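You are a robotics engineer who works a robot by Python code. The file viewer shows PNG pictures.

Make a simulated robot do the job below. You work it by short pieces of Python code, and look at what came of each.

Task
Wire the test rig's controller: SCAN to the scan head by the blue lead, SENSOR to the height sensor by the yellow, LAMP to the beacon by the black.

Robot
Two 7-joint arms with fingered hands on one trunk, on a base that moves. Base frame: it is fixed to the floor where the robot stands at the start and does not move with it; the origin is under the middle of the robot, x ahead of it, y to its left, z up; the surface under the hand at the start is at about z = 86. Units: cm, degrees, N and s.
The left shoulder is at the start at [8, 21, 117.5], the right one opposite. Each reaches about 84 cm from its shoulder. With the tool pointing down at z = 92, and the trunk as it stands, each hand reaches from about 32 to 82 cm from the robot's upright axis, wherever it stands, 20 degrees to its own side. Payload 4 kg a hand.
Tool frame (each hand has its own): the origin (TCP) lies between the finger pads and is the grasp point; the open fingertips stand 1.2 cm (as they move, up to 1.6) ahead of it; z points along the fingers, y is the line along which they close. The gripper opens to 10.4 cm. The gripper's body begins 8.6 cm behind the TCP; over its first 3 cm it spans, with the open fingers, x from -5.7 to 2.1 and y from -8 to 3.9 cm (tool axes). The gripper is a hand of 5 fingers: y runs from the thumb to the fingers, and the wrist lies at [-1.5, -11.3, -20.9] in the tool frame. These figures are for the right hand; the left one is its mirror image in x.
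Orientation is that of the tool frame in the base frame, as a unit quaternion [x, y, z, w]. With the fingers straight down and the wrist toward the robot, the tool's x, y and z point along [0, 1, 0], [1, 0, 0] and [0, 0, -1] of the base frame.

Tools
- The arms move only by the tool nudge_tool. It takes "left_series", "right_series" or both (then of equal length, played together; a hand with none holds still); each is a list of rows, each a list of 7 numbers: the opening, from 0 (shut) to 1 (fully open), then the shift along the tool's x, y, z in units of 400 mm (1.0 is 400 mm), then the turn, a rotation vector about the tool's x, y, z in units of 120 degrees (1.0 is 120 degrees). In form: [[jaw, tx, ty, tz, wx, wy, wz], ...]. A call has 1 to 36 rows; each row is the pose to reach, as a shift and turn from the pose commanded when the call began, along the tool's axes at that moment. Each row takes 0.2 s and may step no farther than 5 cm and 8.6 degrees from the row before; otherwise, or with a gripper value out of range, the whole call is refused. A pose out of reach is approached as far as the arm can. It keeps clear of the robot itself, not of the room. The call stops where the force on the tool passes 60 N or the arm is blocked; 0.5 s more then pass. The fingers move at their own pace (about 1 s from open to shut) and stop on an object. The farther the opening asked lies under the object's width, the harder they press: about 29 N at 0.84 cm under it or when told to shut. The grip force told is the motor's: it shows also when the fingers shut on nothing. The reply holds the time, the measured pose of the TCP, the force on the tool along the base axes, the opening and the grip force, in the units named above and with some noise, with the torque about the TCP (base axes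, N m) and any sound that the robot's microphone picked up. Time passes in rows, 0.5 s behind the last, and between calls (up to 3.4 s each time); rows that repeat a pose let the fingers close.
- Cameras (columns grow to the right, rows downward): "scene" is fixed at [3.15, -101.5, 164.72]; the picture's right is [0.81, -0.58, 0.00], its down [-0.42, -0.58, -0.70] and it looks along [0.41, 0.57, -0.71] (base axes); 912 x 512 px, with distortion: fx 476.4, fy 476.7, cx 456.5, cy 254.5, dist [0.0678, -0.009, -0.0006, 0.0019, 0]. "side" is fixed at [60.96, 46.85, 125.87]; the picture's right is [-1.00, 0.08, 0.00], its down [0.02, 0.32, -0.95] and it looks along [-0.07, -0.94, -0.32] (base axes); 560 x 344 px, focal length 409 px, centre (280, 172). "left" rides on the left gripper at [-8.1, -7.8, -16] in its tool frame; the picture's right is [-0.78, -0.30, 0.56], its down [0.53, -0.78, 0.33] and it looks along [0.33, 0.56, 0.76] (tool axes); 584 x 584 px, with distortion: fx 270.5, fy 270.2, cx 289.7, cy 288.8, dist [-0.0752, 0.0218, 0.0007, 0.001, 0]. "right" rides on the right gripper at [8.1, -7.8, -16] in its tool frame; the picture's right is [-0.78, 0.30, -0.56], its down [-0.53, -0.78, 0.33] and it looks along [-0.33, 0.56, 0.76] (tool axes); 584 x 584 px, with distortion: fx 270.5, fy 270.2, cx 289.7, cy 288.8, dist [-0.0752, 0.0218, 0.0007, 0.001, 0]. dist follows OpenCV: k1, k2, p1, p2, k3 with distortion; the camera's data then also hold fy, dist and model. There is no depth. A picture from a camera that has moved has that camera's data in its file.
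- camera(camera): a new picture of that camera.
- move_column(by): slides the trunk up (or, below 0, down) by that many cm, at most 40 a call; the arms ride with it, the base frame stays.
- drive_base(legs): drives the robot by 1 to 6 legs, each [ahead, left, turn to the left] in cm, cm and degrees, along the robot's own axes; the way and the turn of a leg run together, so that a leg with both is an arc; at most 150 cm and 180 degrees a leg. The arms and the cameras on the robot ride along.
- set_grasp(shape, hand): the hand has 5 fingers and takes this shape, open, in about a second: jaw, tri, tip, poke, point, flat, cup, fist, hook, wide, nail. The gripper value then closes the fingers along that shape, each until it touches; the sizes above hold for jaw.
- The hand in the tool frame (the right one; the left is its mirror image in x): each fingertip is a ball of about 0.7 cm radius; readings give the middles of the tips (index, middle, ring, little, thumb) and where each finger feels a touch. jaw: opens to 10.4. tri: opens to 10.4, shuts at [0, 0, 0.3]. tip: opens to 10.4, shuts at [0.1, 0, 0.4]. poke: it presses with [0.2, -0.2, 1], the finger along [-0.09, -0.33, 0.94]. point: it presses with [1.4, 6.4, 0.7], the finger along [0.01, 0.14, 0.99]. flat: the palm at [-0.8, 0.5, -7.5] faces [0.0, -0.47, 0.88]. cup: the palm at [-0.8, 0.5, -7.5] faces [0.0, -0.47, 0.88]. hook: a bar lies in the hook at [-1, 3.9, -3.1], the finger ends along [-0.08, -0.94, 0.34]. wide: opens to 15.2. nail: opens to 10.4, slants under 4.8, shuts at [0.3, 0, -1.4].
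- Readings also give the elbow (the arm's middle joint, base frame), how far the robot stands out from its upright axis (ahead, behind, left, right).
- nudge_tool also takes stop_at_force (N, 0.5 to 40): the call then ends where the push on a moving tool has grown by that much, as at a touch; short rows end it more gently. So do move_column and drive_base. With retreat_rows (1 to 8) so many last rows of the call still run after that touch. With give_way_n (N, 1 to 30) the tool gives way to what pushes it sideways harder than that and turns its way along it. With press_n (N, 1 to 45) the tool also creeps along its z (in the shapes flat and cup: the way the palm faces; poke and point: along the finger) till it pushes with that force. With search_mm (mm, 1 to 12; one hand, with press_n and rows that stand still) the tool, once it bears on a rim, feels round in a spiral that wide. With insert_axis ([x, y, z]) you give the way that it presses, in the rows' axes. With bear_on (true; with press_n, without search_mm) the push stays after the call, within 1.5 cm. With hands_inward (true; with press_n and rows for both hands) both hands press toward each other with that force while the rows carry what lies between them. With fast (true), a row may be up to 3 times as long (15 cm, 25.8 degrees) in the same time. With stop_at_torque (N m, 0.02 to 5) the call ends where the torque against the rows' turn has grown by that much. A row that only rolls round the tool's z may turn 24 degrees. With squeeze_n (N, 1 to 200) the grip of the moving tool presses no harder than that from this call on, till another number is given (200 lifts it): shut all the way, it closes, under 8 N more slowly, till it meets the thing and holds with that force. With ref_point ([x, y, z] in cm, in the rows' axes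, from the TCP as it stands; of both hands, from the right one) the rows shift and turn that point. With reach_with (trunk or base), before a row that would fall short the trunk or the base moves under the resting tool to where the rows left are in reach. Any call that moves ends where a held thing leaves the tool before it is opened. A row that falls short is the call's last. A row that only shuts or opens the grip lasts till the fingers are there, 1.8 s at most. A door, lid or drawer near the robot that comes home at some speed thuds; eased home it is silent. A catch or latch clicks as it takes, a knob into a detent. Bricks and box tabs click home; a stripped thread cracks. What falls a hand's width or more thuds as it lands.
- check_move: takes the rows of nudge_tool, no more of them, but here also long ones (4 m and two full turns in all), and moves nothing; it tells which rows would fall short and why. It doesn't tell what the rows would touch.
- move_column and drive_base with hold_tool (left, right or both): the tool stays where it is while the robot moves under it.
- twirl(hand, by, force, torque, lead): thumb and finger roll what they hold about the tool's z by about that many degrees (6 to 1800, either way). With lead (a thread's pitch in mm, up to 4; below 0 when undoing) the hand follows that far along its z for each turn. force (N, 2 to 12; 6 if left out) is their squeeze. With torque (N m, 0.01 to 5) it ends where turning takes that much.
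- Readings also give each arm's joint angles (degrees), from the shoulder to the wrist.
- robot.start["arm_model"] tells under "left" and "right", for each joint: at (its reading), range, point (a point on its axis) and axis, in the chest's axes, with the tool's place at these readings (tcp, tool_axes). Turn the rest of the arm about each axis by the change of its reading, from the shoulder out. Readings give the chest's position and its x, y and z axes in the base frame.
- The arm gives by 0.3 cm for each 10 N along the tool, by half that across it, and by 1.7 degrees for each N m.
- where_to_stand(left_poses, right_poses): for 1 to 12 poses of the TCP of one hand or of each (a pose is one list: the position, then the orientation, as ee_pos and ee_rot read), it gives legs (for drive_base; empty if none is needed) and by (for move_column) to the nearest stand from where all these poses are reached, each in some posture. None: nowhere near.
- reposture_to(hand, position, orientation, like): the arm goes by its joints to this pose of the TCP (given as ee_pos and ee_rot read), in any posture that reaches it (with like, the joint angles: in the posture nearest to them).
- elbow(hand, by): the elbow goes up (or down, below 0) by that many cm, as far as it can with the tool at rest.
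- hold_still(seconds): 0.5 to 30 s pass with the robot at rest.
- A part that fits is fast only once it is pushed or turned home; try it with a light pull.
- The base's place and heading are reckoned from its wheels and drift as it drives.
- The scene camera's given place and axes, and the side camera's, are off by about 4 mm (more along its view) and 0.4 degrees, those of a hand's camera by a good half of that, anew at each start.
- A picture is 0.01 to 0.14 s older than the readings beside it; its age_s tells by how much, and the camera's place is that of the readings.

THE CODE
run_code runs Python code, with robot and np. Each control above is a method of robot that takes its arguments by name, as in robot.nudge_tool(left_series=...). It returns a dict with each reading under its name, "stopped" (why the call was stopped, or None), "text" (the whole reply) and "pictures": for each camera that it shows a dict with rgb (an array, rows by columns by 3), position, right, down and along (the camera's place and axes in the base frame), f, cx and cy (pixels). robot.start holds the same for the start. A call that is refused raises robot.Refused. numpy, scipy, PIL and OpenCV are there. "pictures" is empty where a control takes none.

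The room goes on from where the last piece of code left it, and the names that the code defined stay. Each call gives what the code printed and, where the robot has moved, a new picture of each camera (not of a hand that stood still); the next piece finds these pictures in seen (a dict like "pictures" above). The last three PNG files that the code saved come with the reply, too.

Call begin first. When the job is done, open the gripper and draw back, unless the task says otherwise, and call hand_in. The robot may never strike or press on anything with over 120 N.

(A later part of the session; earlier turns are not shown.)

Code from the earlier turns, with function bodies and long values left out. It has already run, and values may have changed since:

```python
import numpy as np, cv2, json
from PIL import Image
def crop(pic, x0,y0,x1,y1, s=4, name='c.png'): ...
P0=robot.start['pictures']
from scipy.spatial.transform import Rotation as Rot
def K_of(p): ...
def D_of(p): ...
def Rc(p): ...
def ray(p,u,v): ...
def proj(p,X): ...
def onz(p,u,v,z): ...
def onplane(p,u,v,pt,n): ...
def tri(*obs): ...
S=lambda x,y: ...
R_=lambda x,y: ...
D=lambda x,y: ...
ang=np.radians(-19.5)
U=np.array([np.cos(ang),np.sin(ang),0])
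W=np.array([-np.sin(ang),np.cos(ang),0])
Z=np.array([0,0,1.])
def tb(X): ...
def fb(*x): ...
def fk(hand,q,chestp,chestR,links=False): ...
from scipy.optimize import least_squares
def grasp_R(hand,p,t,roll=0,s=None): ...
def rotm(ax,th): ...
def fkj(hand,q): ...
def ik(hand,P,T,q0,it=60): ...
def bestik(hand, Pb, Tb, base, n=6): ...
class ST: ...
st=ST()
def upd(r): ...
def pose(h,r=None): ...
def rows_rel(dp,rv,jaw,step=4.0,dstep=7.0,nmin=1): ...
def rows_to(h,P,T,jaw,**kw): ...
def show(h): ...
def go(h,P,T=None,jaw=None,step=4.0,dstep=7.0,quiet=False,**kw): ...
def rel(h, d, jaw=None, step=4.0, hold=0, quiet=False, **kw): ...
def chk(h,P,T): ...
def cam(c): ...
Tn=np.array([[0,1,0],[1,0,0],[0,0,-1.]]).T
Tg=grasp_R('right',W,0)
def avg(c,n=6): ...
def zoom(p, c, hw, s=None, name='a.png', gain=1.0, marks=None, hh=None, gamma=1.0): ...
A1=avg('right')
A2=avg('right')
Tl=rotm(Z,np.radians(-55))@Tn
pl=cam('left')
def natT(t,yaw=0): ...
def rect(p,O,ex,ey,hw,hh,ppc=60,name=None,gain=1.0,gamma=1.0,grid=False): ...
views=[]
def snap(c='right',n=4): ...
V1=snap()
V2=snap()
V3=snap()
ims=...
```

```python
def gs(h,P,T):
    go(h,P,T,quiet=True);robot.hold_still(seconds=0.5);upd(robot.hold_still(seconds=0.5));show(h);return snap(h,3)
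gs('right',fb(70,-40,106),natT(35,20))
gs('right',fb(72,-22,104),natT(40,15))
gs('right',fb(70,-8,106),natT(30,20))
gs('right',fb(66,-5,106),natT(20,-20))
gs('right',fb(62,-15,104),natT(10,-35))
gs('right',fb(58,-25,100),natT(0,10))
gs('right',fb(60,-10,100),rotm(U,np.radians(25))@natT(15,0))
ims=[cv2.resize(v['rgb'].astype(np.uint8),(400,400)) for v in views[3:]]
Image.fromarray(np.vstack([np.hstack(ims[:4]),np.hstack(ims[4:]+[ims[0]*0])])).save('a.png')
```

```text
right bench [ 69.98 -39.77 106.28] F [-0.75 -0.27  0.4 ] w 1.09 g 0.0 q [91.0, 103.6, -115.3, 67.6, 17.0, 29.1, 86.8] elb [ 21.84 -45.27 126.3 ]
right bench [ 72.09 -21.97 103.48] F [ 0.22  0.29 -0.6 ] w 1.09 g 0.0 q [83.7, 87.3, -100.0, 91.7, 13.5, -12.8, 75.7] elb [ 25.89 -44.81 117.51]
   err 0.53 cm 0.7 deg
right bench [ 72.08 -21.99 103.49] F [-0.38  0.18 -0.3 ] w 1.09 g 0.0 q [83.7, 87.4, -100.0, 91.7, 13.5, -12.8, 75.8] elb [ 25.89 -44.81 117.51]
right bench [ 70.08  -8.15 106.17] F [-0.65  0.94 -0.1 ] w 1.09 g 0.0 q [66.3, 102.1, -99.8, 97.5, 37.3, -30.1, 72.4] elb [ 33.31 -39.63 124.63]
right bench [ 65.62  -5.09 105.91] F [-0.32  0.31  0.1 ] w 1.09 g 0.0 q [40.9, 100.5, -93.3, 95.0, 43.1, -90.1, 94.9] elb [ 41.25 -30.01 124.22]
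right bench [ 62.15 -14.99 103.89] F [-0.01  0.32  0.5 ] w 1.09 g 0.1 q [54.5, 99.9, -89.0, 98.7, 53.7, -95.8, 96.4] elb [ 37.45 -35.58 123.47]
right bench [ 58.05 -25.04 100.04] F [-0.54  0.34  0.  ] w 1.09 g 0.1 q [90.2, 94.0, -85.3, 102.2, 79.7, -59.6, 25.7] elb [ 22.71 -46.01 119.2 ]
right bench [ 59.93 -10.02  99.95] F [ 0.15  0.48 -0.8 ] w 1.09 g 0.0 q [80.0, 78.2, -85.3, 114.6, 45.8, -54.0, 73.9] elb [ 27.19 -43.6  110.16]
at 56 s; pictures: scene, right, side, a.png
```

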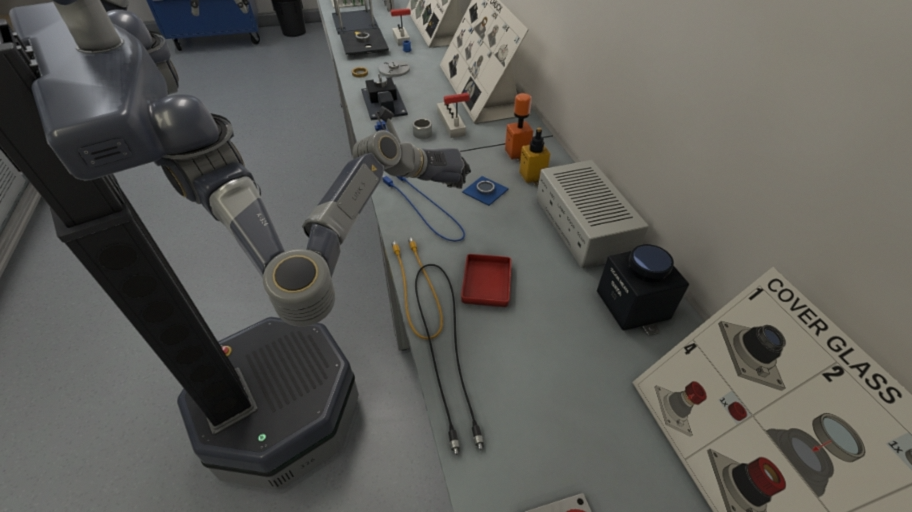

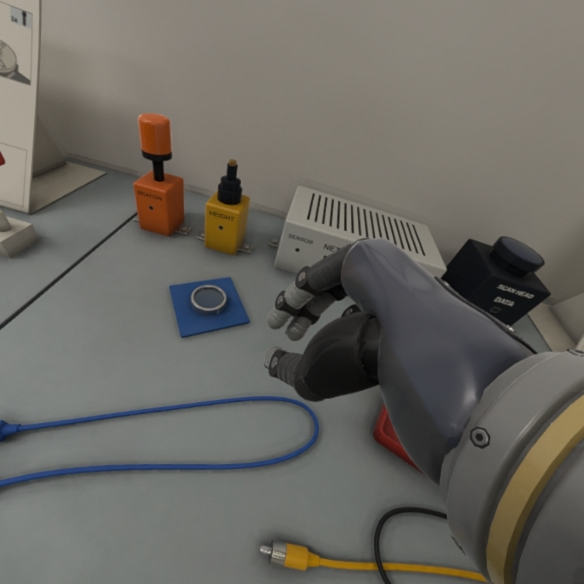

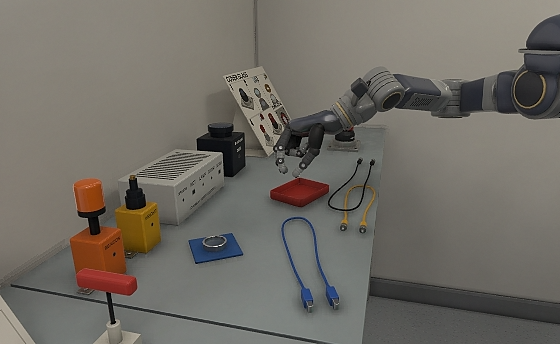

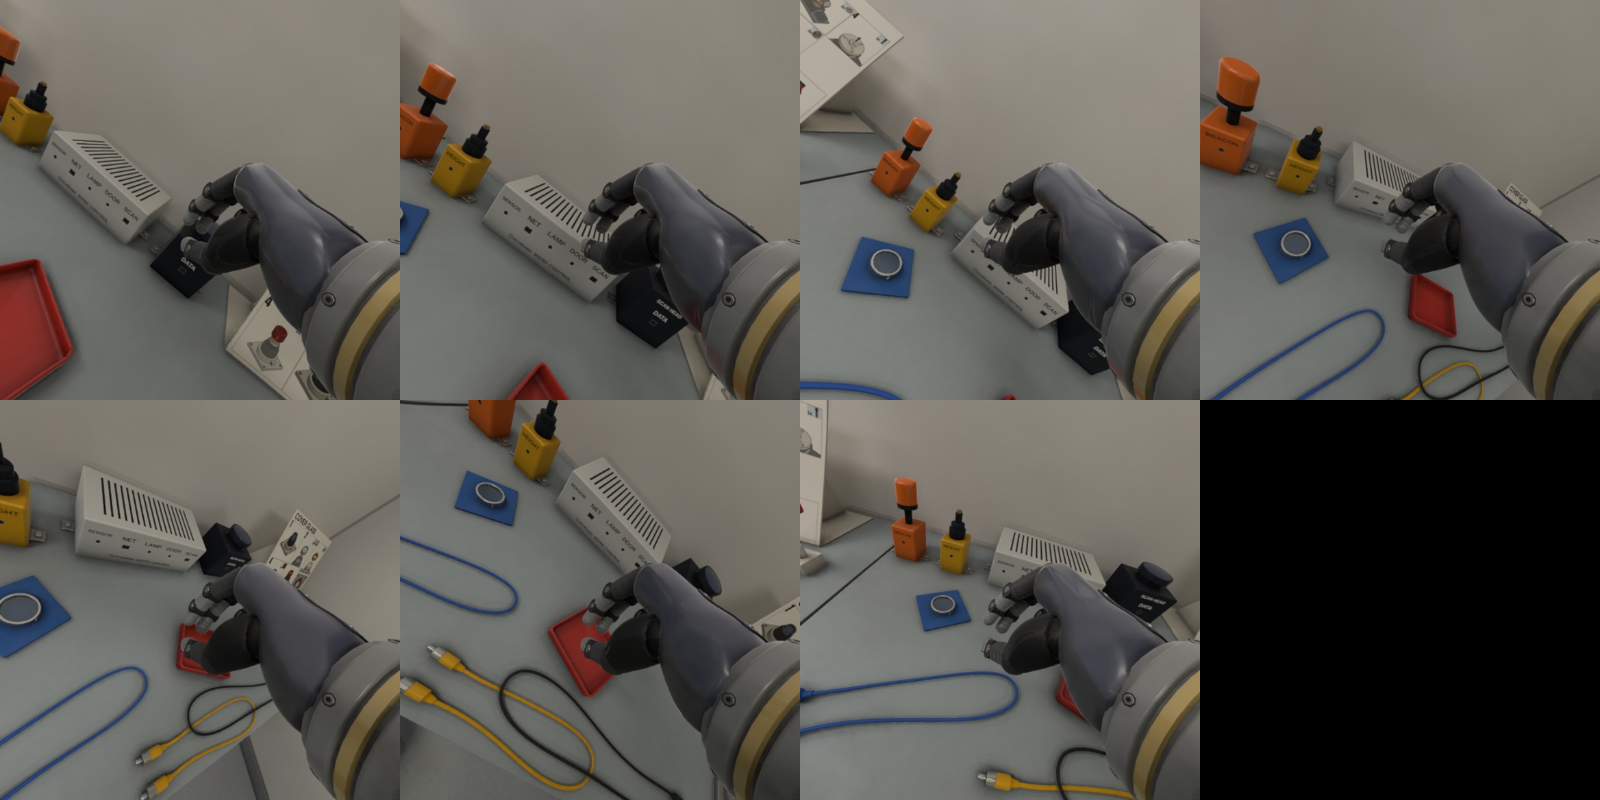

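```python
LM={'SENSOR':fb(83.65,-9.83,91.1),'NET':fb(83.65,-14.83,91.1),'LAMP':fb(83.65,-19.83,91.1),'DOOR':fb(83.65,-24.83,91.1),'SCAN':fb(83.65,-29.83,91.1),'DATA':fb(83.65,-44.85,91.1),'HEIGHT':fb(83.65,2.64,91.1),'BEACON':fb(83.65,14.11,91.1)}
def tmpl(kind,ppc=30):
    n=int(1.0*ppc);ss=4;g=(np.arange(-n*ss-ss//2,n*ss+ss//2)+.5)/ppc/ss;x,y=np.meshgrid(g,g)
    if kind=='round': t=1.-(x*x+y*y<.35**2)
    elif kind=='rect': t=1.-((abs(x)<.665)&(abs(y)<.475))
    else: t=((abs(x)<.76)&(abs(y)<.57))*1.-((abs(x)<.63)&(abs(y)<.44))*0.7
    t=cv2.resize(t.astype(np.float32),(2*n+1,2*n+1),interpolation=cv2.INTER_AREA);t=cv2.GaussianBlur(t,(0,0),2.5)
    return t[6:-6,6:-6] if kind=='round' else t[5:-5]
KIND={k:'round' for k in LM};KIND.update(NET='rect',SCAN='rect',DATA='frame')
def inview(p,X,m=8):
    d=Rc(p)@(X-p['position'])
    if d[2]<3 or np.hypot(d[0],d[1])/d[2]>1.7: return False
    u,v=proj(p,X);H,Wd=p['rgb'].shape[:2];return m<u<Wd-m and m<v<H-m
def det(p,k,X=None,hw=2.0,thr=0.8):
    X=LM[k] if X is None else X
    if not inview(p,X) or (p['position']-X)@U>-4: return None
    ppc=30;im=rect(p,X,-W,-Z,hw,hw,ppc,gain=1.5).astype(np.float32).mean(2);t=tmpl(KIND[k])
    c=cv2.matchTemplate(im,t,cv2.TM_CCOEFF_NORMED);j,i=np.unravel_index(c.argmax(),c.shape)
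    if c[j,i]<thr or not(0<i<c.shape[1]-1 and 0<j<c.shape[0]-1): return None
    dx=.5*(c[j,i-1]-c[j,i+1])/(c[j,i-1]-2*c[j,i]+c[j,i+1]);dy=.5*(c[j-1,i]-c[j+1,i])/(c[j-1,i]-2*c[j,i]+c[j+1,i])
    x=(i+dx+(t.shape[1]-1)/2)/ppc-hw;y=(j+dy+(t.shape[0]-1)/2)/ppc-hw
    return proj(p,X-W*x-Z*y),c[j,i]
PADC=[fb(66.14,.98,86.4),fb(73.31,6.01,86.4),fb(78.26,-1.19,86.4),fb(71.05,-6.14,86.4)]
for k in ['right','left']: P0[k]['cam']=k;P0[k]['tool']=pose(k,robot.start)
for v in (A1,A2): v['cam']='right'
Sc=avg('scene',6);Sc['cam']='scene';Sd=avg('side',6);Sd['cam']='side'
allv=views+[A1,A2,P0['right'],P0['left'],Sc,Sd]
obs=[]
for i,p in enumerate(allv):
    s=''
    for k in LM:
        d=det(p,k)
        if d: obs.append((i,k,d[0]));s+=' %s %.2f'%(k,d[1])
    print(i,p['cam'],s)
p=views[5];T=p['tool'];print(T[1].T@(p['position']-T[0]),(Rc(p)@T[1]))
print([cam('right')['position'] for _ in range(4)])
```

```text
0 right  NET 0.99 LAMP 0.99 DOOR 0.99 SCAN 0.99 DATA 0.91
1 right  LAMP 0.99 DOOR 0.99 SCAN 0.99
2 right  SCAN 0.99 DATA 0.86
3 right  SENSOR 0.99 NET 0.99 LAMP 0.99 DOOR 0.99 SCAN 0.99 DATA 0.91 HEIGHT 0.99
4 right  SENSOR 0.99 NET 0.99 LAMP 0.99 DOOR 0.99 SCAN 0.99 DATA 0.87 HEIGHT 0.96
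5 right  SENSOR 0.99 NET 0.99 LAMP 0.99 DOOR 0.99 SCAN 0.99 DATA 0.86 HEIGHT 0.97 BEACON 0.96
6 right  SENSOR 0.99 NET 0.98 HEIGHT 0.95 BEACON 0.92
7 right  SENSOR 0.99 NET 0.99 LAMP 0.99 DOOR 0.98 SCAN 0.97 DATA 0.80
8 right  SENSOR 0.99 NET 0.99 LAMP 0.99 DOOR 0.99 SCAN 0.86 HEIGHT 0.98
9 right  SENSOR 0.99 DATA 0.85 HEIGHT 0.97 BEACON 0.96
10 right  SENSOR 0.99 NET 0.99 LAMP 0.99 DOOR 0.98 SCAN 0.98 DATA 0.80 HEIGHT 0.96 BEACON 0.91
11 right  SENSOR 0.99 NET 0.98 LAMP 0.98 DOOR 0.97 SCAN 0.97 DATA 0.82 HEIGHT 0.96 BEACON 0.95
12 right  SENSOR 0.98 NET 0.97 LAMP 0.98 DOOR 0.98 SCAN 0.97 HEIGHT 0.98 BEACON 0.97
13 left  SENSOR 0.97 NET 0.96 LAMP 0.98 HEIGHT 0.97 BEACON 0.94
14 scene  SENSOR 0.84 NET 0.94 LAMP 0.87 DOOR 0.90 SCAN 0.94 DATA 0.82 HEIGHT 0.83
15 side  SENSOR 0.97 NET 0.96 LAMP 0.93 DOOR 0.95 SCAN 0.93 HEIGHT 0.96 BEACON 0.94
[  8.11  -7.93 -16.15] [[-0.78  0.3  -0.56]
 [-0.53 -0.78  0.33]
 [-0.33  0.56  0.76]]
[array([ 42.66, -23.94, 115.66]), array([ 42.66, -23.94, 115.66]), array([ 42.66, -23.94, 115.66]), array([ 42.66, -23.94, 115.66])]
at 56 s; pictures: none, as the robot has not moved
```

```python
CAL={c:np.zeros(6) for c in['right','left','scene','side']}
def fix(p,cal=None,c=None):
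    if p.get('fixed'): p=p['raw']
    cal=CAL[c or p['cam']] if cal is None else cal
    q=dict(p);R0=Rc(p);R0=Rot.from_matrix(R0).as_matrix();R1=Rot.from_rotvec(np.radians(cal[3:])).as_matrix().T@R0
    q['position']=np.array(p['position'])+R0.T@cal[:3];q['right'],q['down'],q['along']=R1;q['fixed']=True;q['raw']=p;return q
def BA(allv,obs,keys,L0):
    cams=list(CAL)
    def unpack(x): return {c:x[6*i:6*i+6] for i,c in enumerate(cams)},{k:x[24+3*i:27+3*i] for i,k in enumerate(keys)}
    def res(x):
        C,L=unpack(x);fx={i:fix(allv[i],C[allv[i]['cam']]) for i in set(o[0] for o in obs)}
        r=[(proj(fx[i],L[k])-uv)/0.3 for i,k,uv in obs]
        pr=[C[c]/(np.array([.2,.2,.3,.25,.25,.25]) if c in('right','left') else np.array([.4,.4,.6,.4,.4,.4])) for c in cams]
        return np.concatenate(r+pr)
    x0=np.r_[np.concatenate([CAL[c] for c in cams]),np.concatenate([L0[k] for k in keys])]
    s=least_squares(res,x0,loss='soft_l1');C,L=unpack(s.x);r=res(s.x)[:2*len(obs)].reshape(-1,2)*.3
    return C,L,r
C,L,rr=BA(allv,obs,list(LM),LM)
for c in C: print(c,C[c])
for k in L: print(k,tb(L[k]))
for i in range(len(allv)):
    m=[j for j,o in enumerate(obs) if o[0]==i];print(i,rr[m].mean(0),rr[m].std(0))
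for p in views: T=p['tool'];print(T[1].T@(p['position']-T[0]))
```

```text
right [ 0.24 -0.05  0.31 -0.15  0.07 -0.11]
left [ 0.02  0.05 -0.36 -0.04  0.12 -0.01]
scene [ 0.03  0.14 -0.13  0.01  0.16  0.3 ]
side [-0.09 -0.02 -0.03 -0.24  0.14  0.2 ]
SENSOR [ 83.88 -10.12  91.14]
NET [ 83.82 -15.09  91.16]
LAMP [ 83.81 -20.1   91.15]
DOOR [ 83.8  -25.08  91.16]
SCAN [ 83.84 -30.14  91.12]
DATA [ 83.7  -45.09  91.15]
HEIGHT [83.96  2.36 91.13]
BEACON [83.98 13.85 91.14]
0 [1.07 0.36] [0.23 0.15]
1 [-2.45  0.27] [0.96 0.32]
2 [-0.37 -0.43] [0.09 0.13]
3 [0.29 0.22] [0.32 0.16]
4 [-0.02 -0.37] [0.13 0.14]
5 [-0.1  -0.09] [0.09 0.1 ]
6 [ 0.22 -0.18] [0.12 0.25]
7 [ 0.13 -0.21] [0.12 0.08]
8 [ 0.18 -0.71] [0.22 0.25]
9 [-0.04  0.95] [0.22 0.02]
10 [-0.11 -0.23] [0.1  0.21]
11 [0.09 0.54] [0.08 0.08]
12 [-0.7  0.5] [0.12 0.09]
13 [-0.    0.01] [0.08 0.08]
14 [0.01 0.  ] [0.14 0.07]
15 [0.01 0.  ] [0.11 0.08]
[  8.27  -8.1  -16.02]
[  7.96  -7.58 -15.92]
[  8.16  -7.81 -15.91]
[  8.17  -7.97 -15.81]
[  8.07  -7.96 -16.02]
[  8.11  -7.93 -16.15]
[  8.12  -7.74 -15.92]
[  8.12  -7.83 -15.94]
[  8.07  -7.9  -15.9 ]
[  8.17  -7.85 -16.09]
at 56 s; pictures: none, as the robot has not moved
```

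```python
MNT={'right':(np.array([8.1,-7.8,-16]),Rot.from_matrix(np.mean([Rc(p)@p['tool'][1] for p in views],0)).as_matrix())}
MNT['left']=(np.array([-8.1,-7.8,-16]),Rot.from_matrix(Rc(P0['left'])@P0['left']['tool'][1]).as_matrix())
for p in views: print(np.degrees(Rot.from_matrix(Rc(p)@p['tool'][1]@MNT['right'][1].T).as_rotvec()),end=' ')
def viatool(p):
    q=dict(p)
    if 'tool' in p:
        P,T=p['tool'];m=MNT[p['cam']];q['position']=P+T@m[0];q['right'],q['down'],q['along']=m[1]@T.T
    return q
allv2=[viatool(p) for p in allv]
C2,L2,rr=BA(allv2,obs,list(LM),LM)
for c in C2: print(c,C2[c])
for k in L2: print(k,tb(L2[k]))
for i in range(len(allv)):
    m=[j for j,o in enumerate(obs) if o[0]==i];print(i,rr[m].mean(0),rr[m].std(0))
for i in range(5):
    r=upd(robot.hold_still(seconds=2));p=cam('right');print(r['right_ee_pos'],r['right_ee_rot'],p['position'],p['along']*100,det(p,'SENSOR')[0],r['chest position'])
```

```text
[-0.   -0.08 -0.18] [ 0.14 -0.1  -0.06] [ 0.15 -0.01  0.1 ] [-0.01  0.04  0.08] [-0.03 -0.07  0.  ] [-0.02  0.04 -0.  ] [0.07 0.08 0.14] [-0.13  0.05 -0.06] [ 0.01 -0.04  0.02] [-0.18  0.1  -0.04] right [ 0.12  0.08  0.16 -0.03 -0.12 -0.14]
left [-0.    0.11 -0.1  -0.17  0.05 -0.02]
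scene [ 0.03  0.19 -0.59 -0.01  0.06  0.14]
side [-0.04  0.02 -0.13 -0.31  0.11  0.13]
SENSOR [83.8  -9.91 91.05]
NET [ 83.81 -14.91  91.03]
LAMP [ 83.77 -19.91  91.01]
DOOR [ 83.8  -24.92  90.98]
SCAN [ 83.81 -29.93  90.97]
DATA [ 83.83 -45.02  90.97]
HEIGHT [83.84  2.59 91.07]
BEACON [83.89 14.08 91.05]
0 [-1.02  0.73] [0.18 0.3 ]
1 [ 2.37 -0.76] [0.36 0.03]
2 [-0.09 -0.02] [0.02 0.11]
3 [-0.37  0.97] [0.14 0.14]
4 [ 0.28 -0.21] [0.16 0.06]
5 [-0.06 -0.26] [0.15 0.23]
6 [0.25 0.26] [0.22 0.08]
7 [ 0.03 -0.23] [0.06 0.11]
8 [0.15 0.21] [0.1  0.09]
9 [-0.52  0.06] [0.25 0.06]
10 [-0.17 -0.28] [0.13 0.1 ]
11 [0.06 0.39] [0.06 0.1 ]
12 [ 0.37 -0.28] [0.06 0.08]
13 [-0.    0.02] [0.04 0.12]
14 [-0. -0.] [0.11 0.06]
15 [0. 0.] [0.06 0.06]
[53.15, -29.45, 99.95] [0.805, 0.539, 0.246, -0.02] [ 42.66 -23.94 115.66] [ 67.62 -29.05 -67.7 ] [296.95 249.47] [0.24, 0.01, 116.24]
[53.15, -29.45, 99.95] [0.805, 0.539, 0.246, -0.02] [ 42.66 -23.94 115.66] [ 67.62 -29.05 -67.7 ] [296.97 249.49] [0.24, 0.01, 116.24]
[53.15, -29.45, 99.95] [0.805, 0.539, 0.246, -0.02] [ 42.66 -23.94 115.66] [ 67.62 -29.05 -67.7 ] [296.98 249.47] [0.24, 0.01, 116.24]
[53.15, -29.45, 99.95] [0.805, 0.539, 0.246, -0.02] [ 42.66 -23.94 115.66] [ 67.62 -29.05 -67.7 ] [296.96 249.48] [0.24, 0.01, 116.24]
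[53.15, -29.45, 99.95] [0.805, 0.539, 0.246, -0.02] [ 42.66 -23.94 115.66] [ 67.62 -29.05 -67.71] [296.98 249.45] [0.24, 0.01, 116.24]
at 66 s; pictures: scene, side
```

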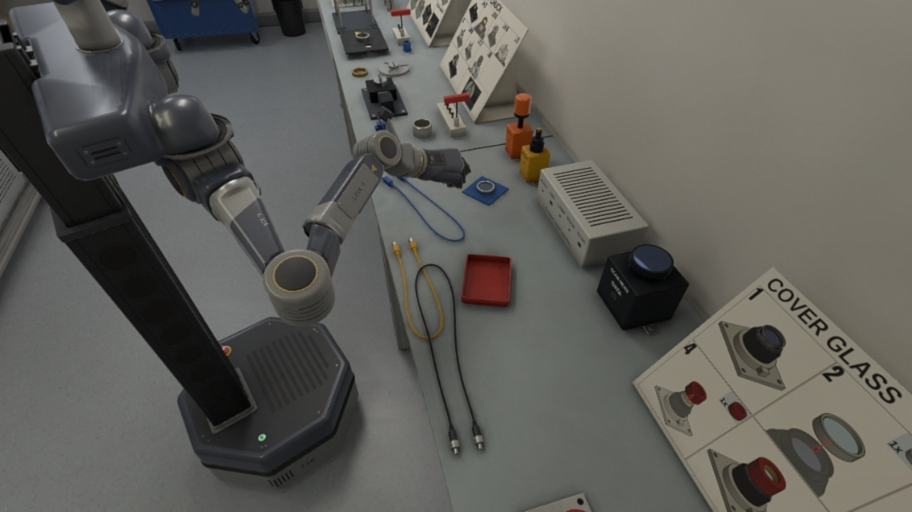

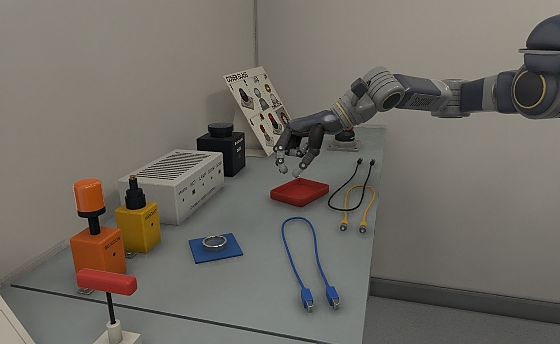

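```python
def blend(p):
    q=dict(p)
    if 'tool' in p:
        v=viatool(p);q['position']=(v['position']+p['position'])/2
        q['right'],q['down'],q['along']=Rot.from_matrix([Rc(p),Rc(v)]).mean().as_matrix()
    return q
allv3=[blend(p) for p in allv]
C3,L3,rr=BA(allv3,obs,list(LM),LM)
for c in C3: print(c,C3[c]);CAL[c]=C3[c]
for k in L3: print(k,tb(L3[k]))
print(rr.std(0))
LM={k:fb(83.82,b,91.06) for k,b in dict(SENSOR=-10.0,NET=-15.0,LAMP=-20.0,DOOR=-25.0,SCAN=-30.0,DATA=-45.03,HEIGHT=2.49,BEACON=13.97).items()}
def snap(c='right',n=4):
    p=avg(c,n);p['cam']=c
    if c in('right','left'): p['tool']=pose(c)
    return fix(blend(p))
def gs(h,P,T,**kw):
    go(h,P,T,quiet=True,**kw);upd(robot.hold_still(seconds=0.5));show(h);return snap(h,4)
go('right',fb(52,0,100),Tg)
B1=gs('right',fb(50,5,91),Tg)
B2=gs('right',fb(44,4,93),natT(35))
B3=gs('right',fb(53,2,91),Tg)
ims=[rect(p,fb(49.5,12,87.6),-W,-U,5,4,60,gain=1.4,grid=True) for p in (B1,B2,B3,fix(Sd))]
Image.fromarray(np.vstack([np.hstack(ims[:2]),np.hstack(ims[2:])])).save('a.png')
zB2=zoom(B2,fb(49.5,12,87),50,name='b.png',gain=1.4)
```

```text
right [ 0.19  0.    0.23 -0.11 -0.04 -0.14]
left [ 0.01  0.08 -0.22 -0.1   0.1  -0.02]
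scene [ 0.04  0.18 -0.33 -0.    0.12  0.21]
side [-0.06  0.01 -0.09 -0.28  0.12  0.15]
SENSOR [ 83.84 -10.02  91.08]
NET [ 83.81 -15.01  91.09]
LAMP [ 83.81 -20.02  91.07]
DOOR [ 83.81 -25.02  91.06]
SCAN [ 83.82 -30.03  91.04]
DATA [ 83.76 -45.06  91.06]
HEIGHT [83.9   2.47 91.08]
BEACON [83.94 13.96 91.08]
[0.16 0.32]
right bench [ 51.97   0.13 100.12] F [-0.24 -0.51 -0.1 ] w 1.09 g 0.1 q [44.7, 95.5, -83.7, 111.7, 60.0, -91.0, 85.8] elb [ 40.74 -31.73 119.06]
   err 0.18 cm 0.5 deg
right bench [50.27  5.18 90.69] F [-0.17  0.47 -1.2 ] w 1.09 g 0.1 q [33.0, 86.5, -96.9, 108.2, 47.5, -89.0, 97.5] elb [ 43.09 -25.91 114.68]
   err 0.44 cm 0.4 deg
right bench [50.29  5.19 90.64] F [-0.2   0.57  0.9 ] w 1.09 g 0.0 q [33.4, 86.4, -96.7, 108.1, 47.9, -88.4, 96.6] elb [ 43.33 -26.26 114.36]
right bench [43.74  3.92 93.3 ] F [-0.43 -0.89 -0.3 ] w 1.09 g 0.0 q [2.0, 98.7, -131.1, 124.8, 35.1, -115.2, 150.7] elb [ 43.27  -9.53 122.02]
   err 0.40 cm 0.1 deg
right bench [43.73  3.94 93.3 ] F [-0.07  0.5   0.3 ] w 1.09 g 0.1 q [1.9, 98.7, -131.1, 124.8, 35.1, -115.2, 150.7] elb [ 43.27  -9.53 122.02]
right bench [52.91  1.84 90.91] F [-0.57  0.12 -0.5 ] w 1.09 g 0.1 q [35.7, 105.0, -111.9, 107.4, 58.3, -68.1, 103.2] elb [ 41.7  -27.   124.84]
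b.png origin 113 252 scale 10
at 75 s; pictures: scene, right, side, a.png, b.png
```

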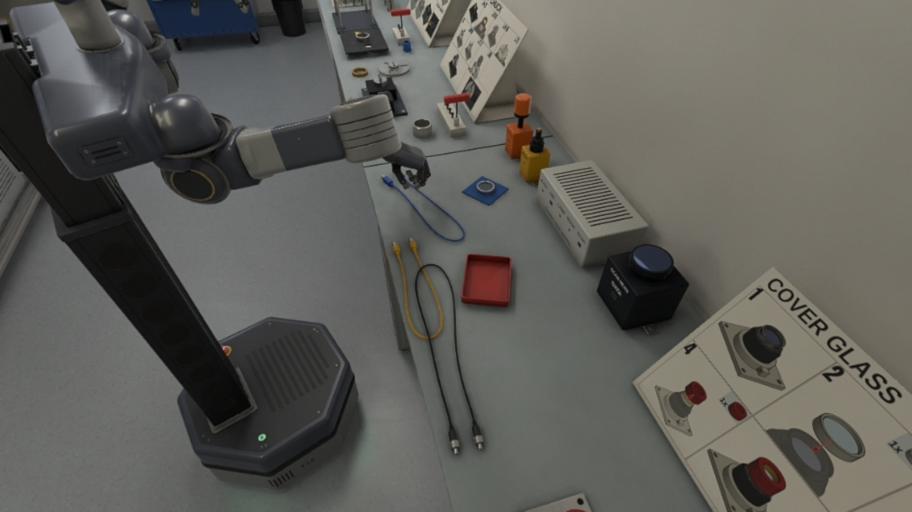

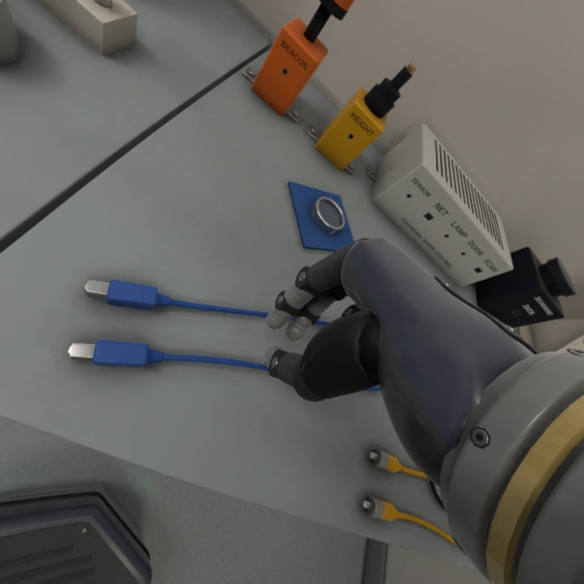

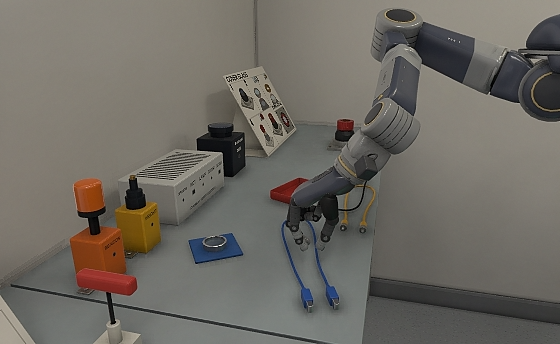

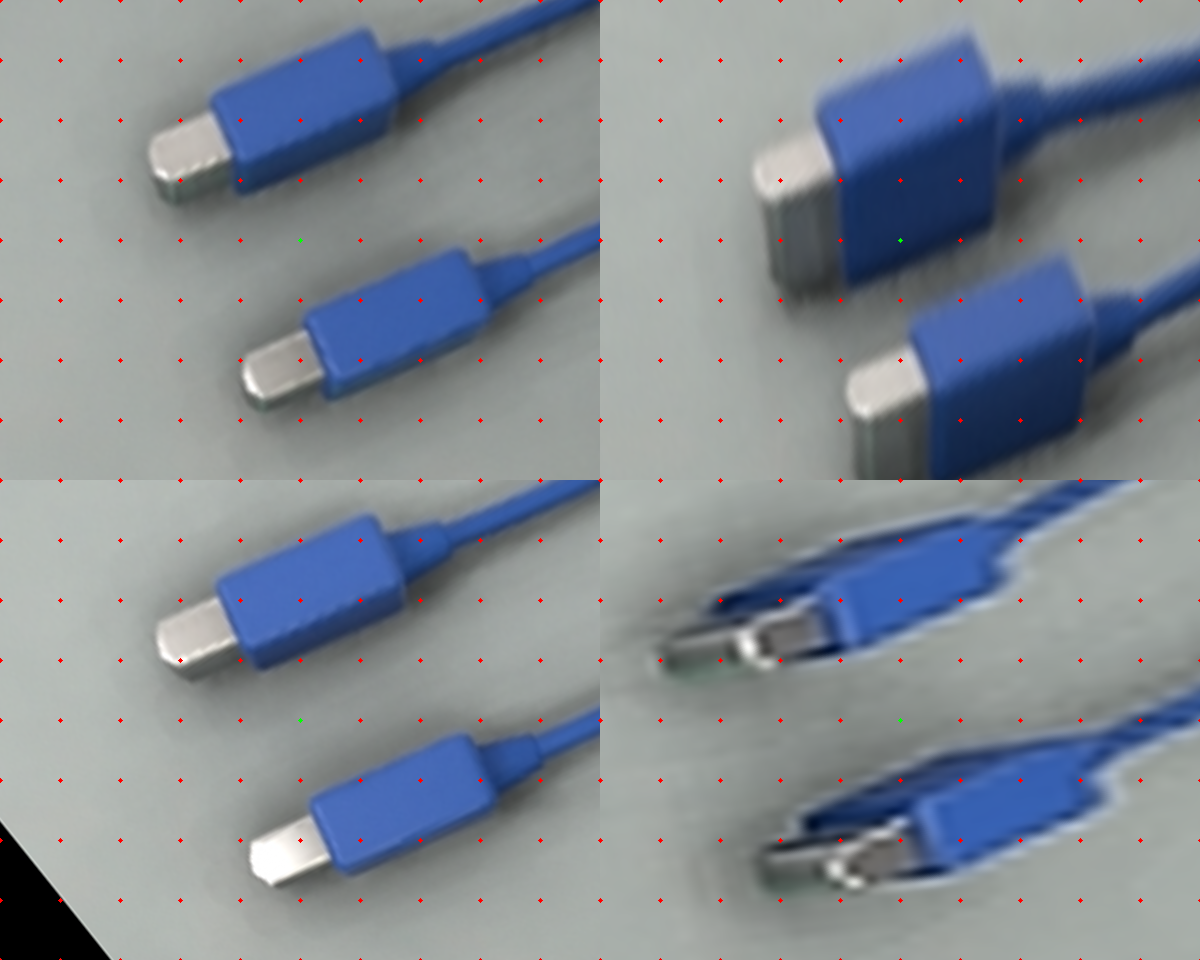

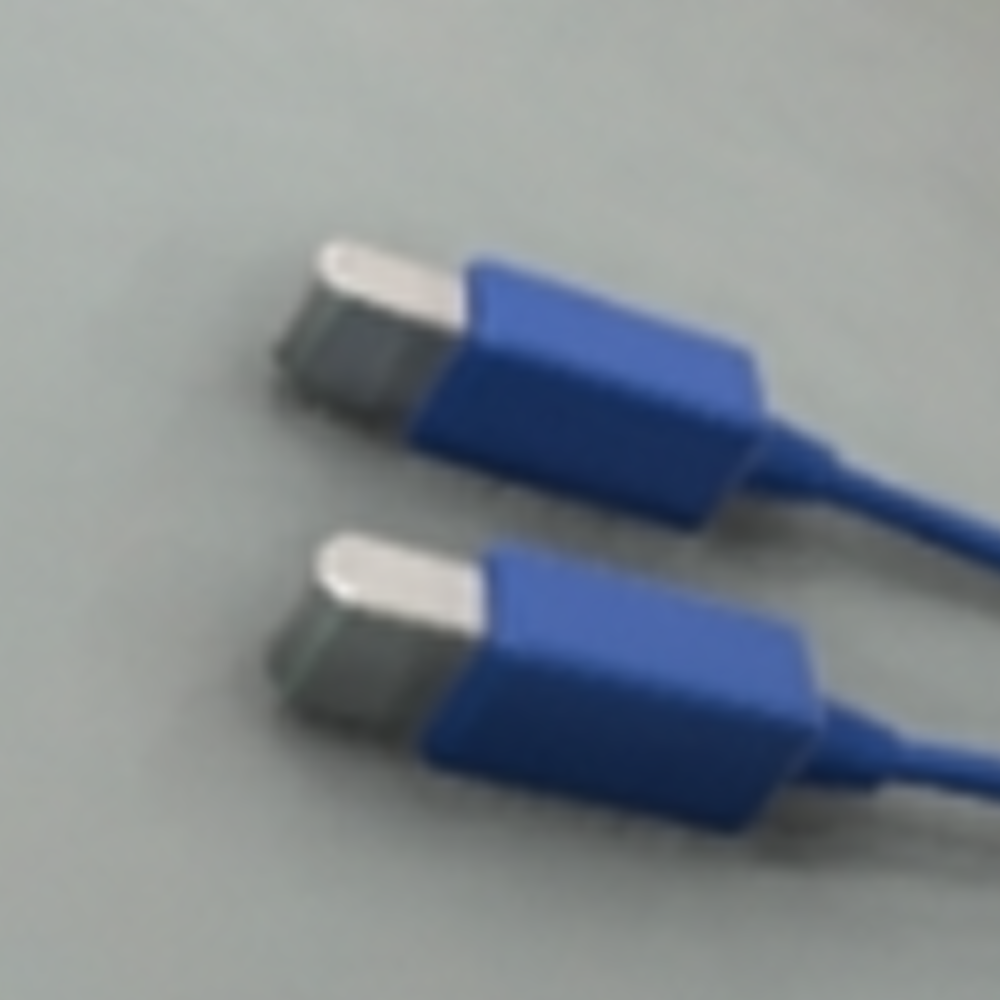

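```python
def bdir(deg): return fb(np.cos(np.radians(deg)),np.sin(np.radians(deg)),0)   # angle from the bench normal, ccw
pd=bdir(112.8);n1=bdir(22.8)
Tp=grasp_R('right',pd,0)
go('right',fb(52,8,96),Tp)
r=upd(robot.set_grasp(shape='poke',hand='right'));print(r['right_fingertips'],r['right_width'])
st.jaw['right']=1.0
r=rel('right',[0,0,0],hold=2);print(r['right_fingertips'])
def tipw(h,i=0):
    P,T=pose(h);return P+T@np.array(st.r[h+'_fingertips'][i])
off=np.array(r['right_fingertips'][0])
C1=fb(51.88,11.88,87.65)
go('right',C1+Z*(0.7+1.2)-Tp@off,Tp)
print(tb(tipw('right')))
p=snap();zoom(p,C1,60,name='a.png',gain=1.3,marks=[C1,tipw('right')]);s=snap('side');zoom(s,C1,40,name='b.png',gain=1.3,marks=[C1,tipw('right')])
```

```text
right bench [52.1   7.94 96.14] F [ 0.54 -0.02  0.5 ] w 1.09 g 0.0 q [36.5, 103.5, -99.2, 105.2, 63.9, -63.8, 75.6] elb [ 41.94 -27.49 123.78]
   err 0.18 cm 0.4 deg
[[0.27, 0.73, 0.51], [-0.88, -0.32, -4.21], [-2.51, -0.73, -5.06], [-3.87, -0.89, -5.72], [1.11, -0.02, -3.74]] 0.0
right bench [52.11  7.9  96.11] F [ 1.08 -0.36  0.4 ] w 0.0 g 0.0 q [36.6, 103.5, -99.3, 105.3, 63.8, -63.8, 75.8] elb [ 41.94 -27.49 123.78]
[[0.15, -0.01, 0.31], [-0.98, -0.36, -4.74], [-2.56, -0.72, -5.53], [-3.81, -0.89, -6.14], [0.6, -0.33, -4.09]]
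right bench [51.97 11.67 89.97] F [0.14 0.79 0.3 ] w 0.0 g 0.0 q [27.0, 95.1, -106.3, 98.8, 54.0, -63.1, 82.1] elb [ 43.66 -22.89 119.76]
   err 0.14 cm 0.3 deg
[51.89 11.97 89.71]
a.png origin 204 283 scale 8
b.png origin 266 254 scale 12
at 80 s; pictures: scene, right, side, a.png, b.png
```

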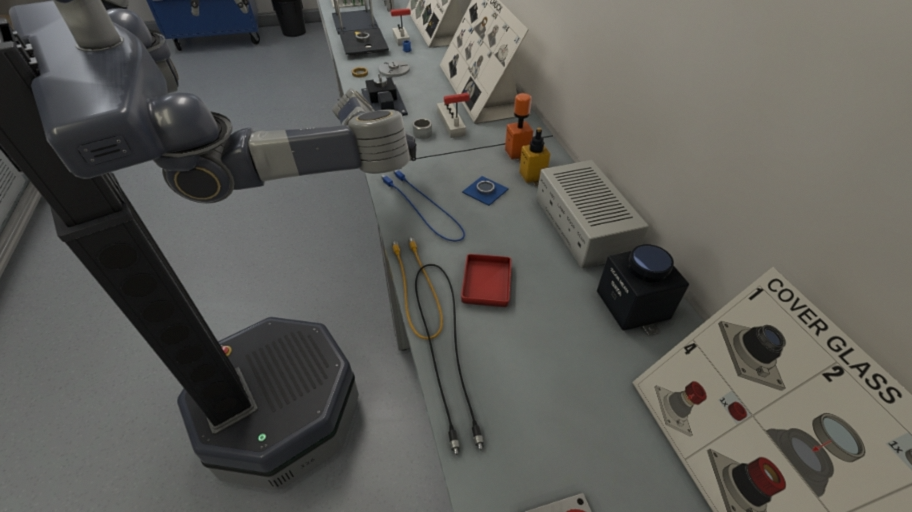

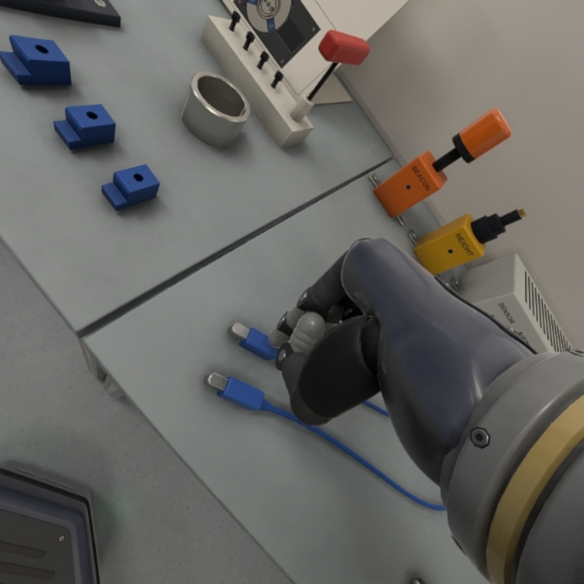

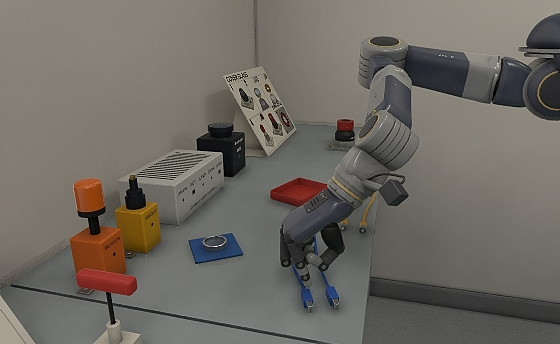

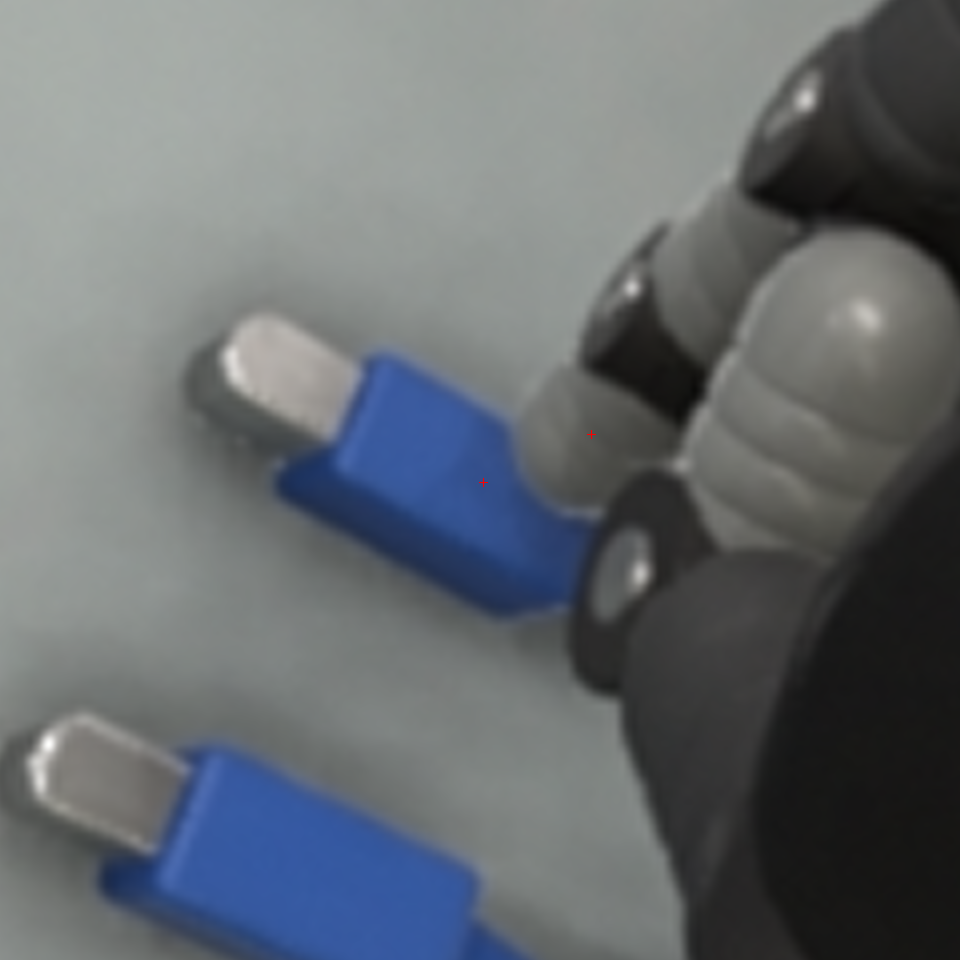

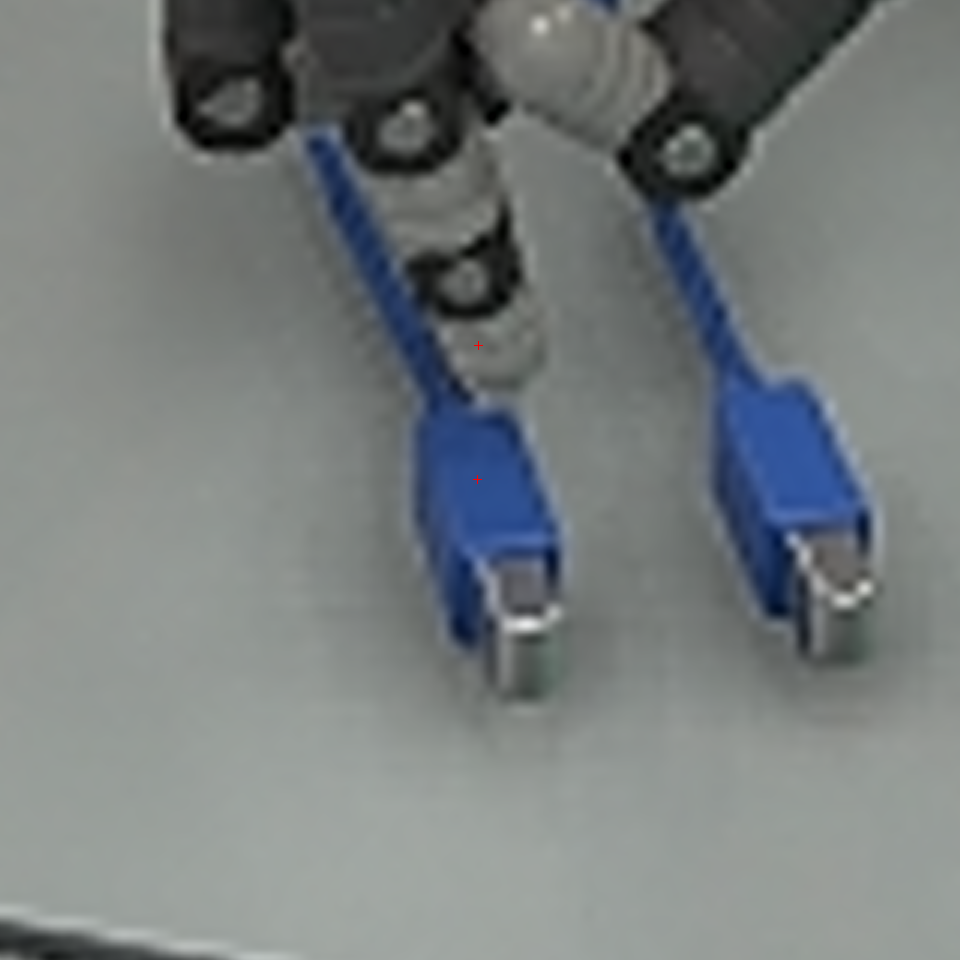

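```python
def meanF(h,s=1.0):
    r=upd(robot.hold_still(seconds=s));return tb(r.get(h+'_mean force',r[h+'_wrist_force']))
def path(h,pts,jaw=None,**kw):
    # pts: offsets in the base frame from the present command
    if jaw is not None: st.jaw[h]=jaw
    p,t=pose(h);rows=[[st.jaw[h],*(t.T@np.array(d)/40).tolist(),0,0,0] for d in pts]
    return upd(robot.nudge_tool(**{h+'_series':rows},**kw))
rel('right',[0,0,-0.7],quiet=True)
r=path('right',[-Z*0.05*k for k in range(1,23)],stop_at_force=1.5)
print(meanF('right'),tb(tipw('right')));print([l for l in st.r['text'].split('\n') if 'touch' in l or 'feel' in l])
```

```text
STOPPED: stopped in row 12 (right hand): the force on the tool changed by as much as was asked; the commanded pose now lies on the row's line, as far along as the tool got
[ 0.07 -0.01  0.56] [51.63 12.05 88.47]
[]
at 85 s; pictures: scene, right, side
```

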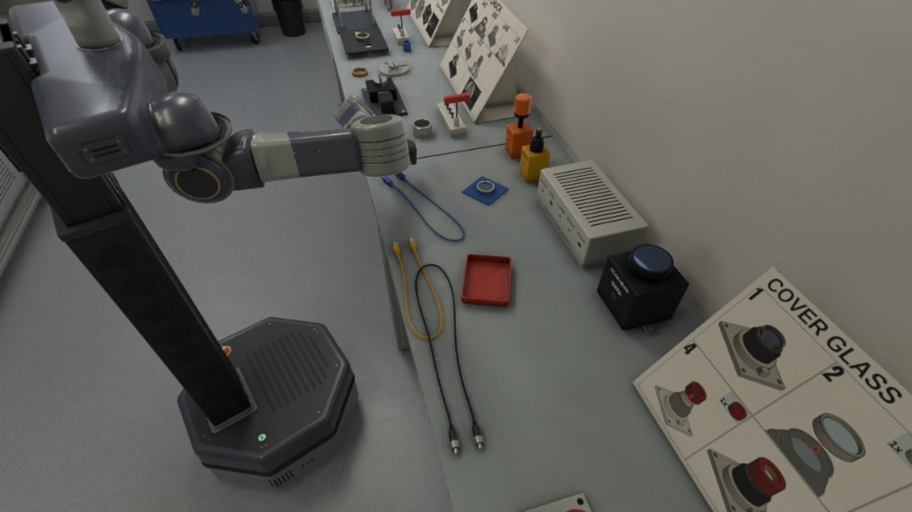

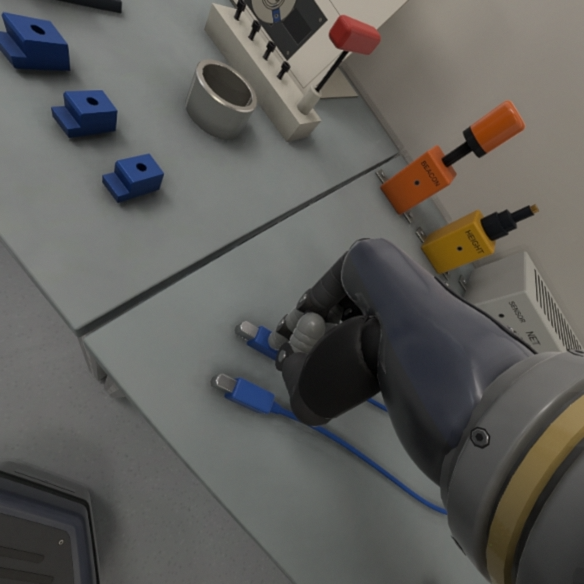

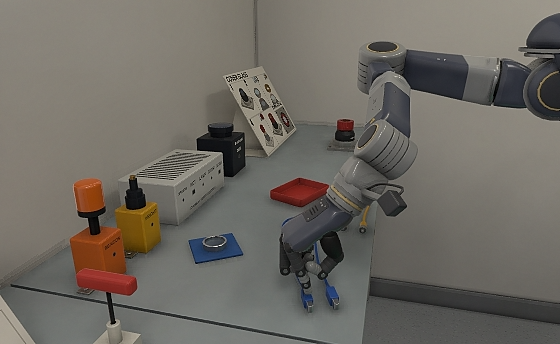

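```python
xs=np.arange(1,19)*0.1
zs=np.interp(xs,[0,0.6,1.4,1.8],[-0.04,0.1,0.1,0.0])
r=path('right',[n1*x+Z*z for x,z in zip(xs,zs)],stop_at_force=12)
print(meanF('right'),tb(tipw('right')))
s=snap('side');zoom(s,C1,40,name='a.png',gain=1.3)
rel('right',[0,0,3],step=0.6)
p=snap();zoom(p,C1,60,name='b.png',gain=1.3);s=snap('side');zoom(s,C1,40,name='c.png',gain=1.3)
```

```text
[-0.17  0.1   0.08] [53.65 12.75 88.43]
a.png origin 266 254 scale 12
right bench [53.7  12.47 91.76] F [ 0.09  0.35 -0.1 ] w 0.0 g 0.1 q [26.2, 96.5, -103.9, 94.8, 58.0, -63.1, 77.4] elb [ 44.04 -22.53 120.26]
b.png origin 186 308 scale 8
c.png origin 266 254 scale 12
at 92 s; pictures: scene, right, side, a.png, b.png, c.png
```

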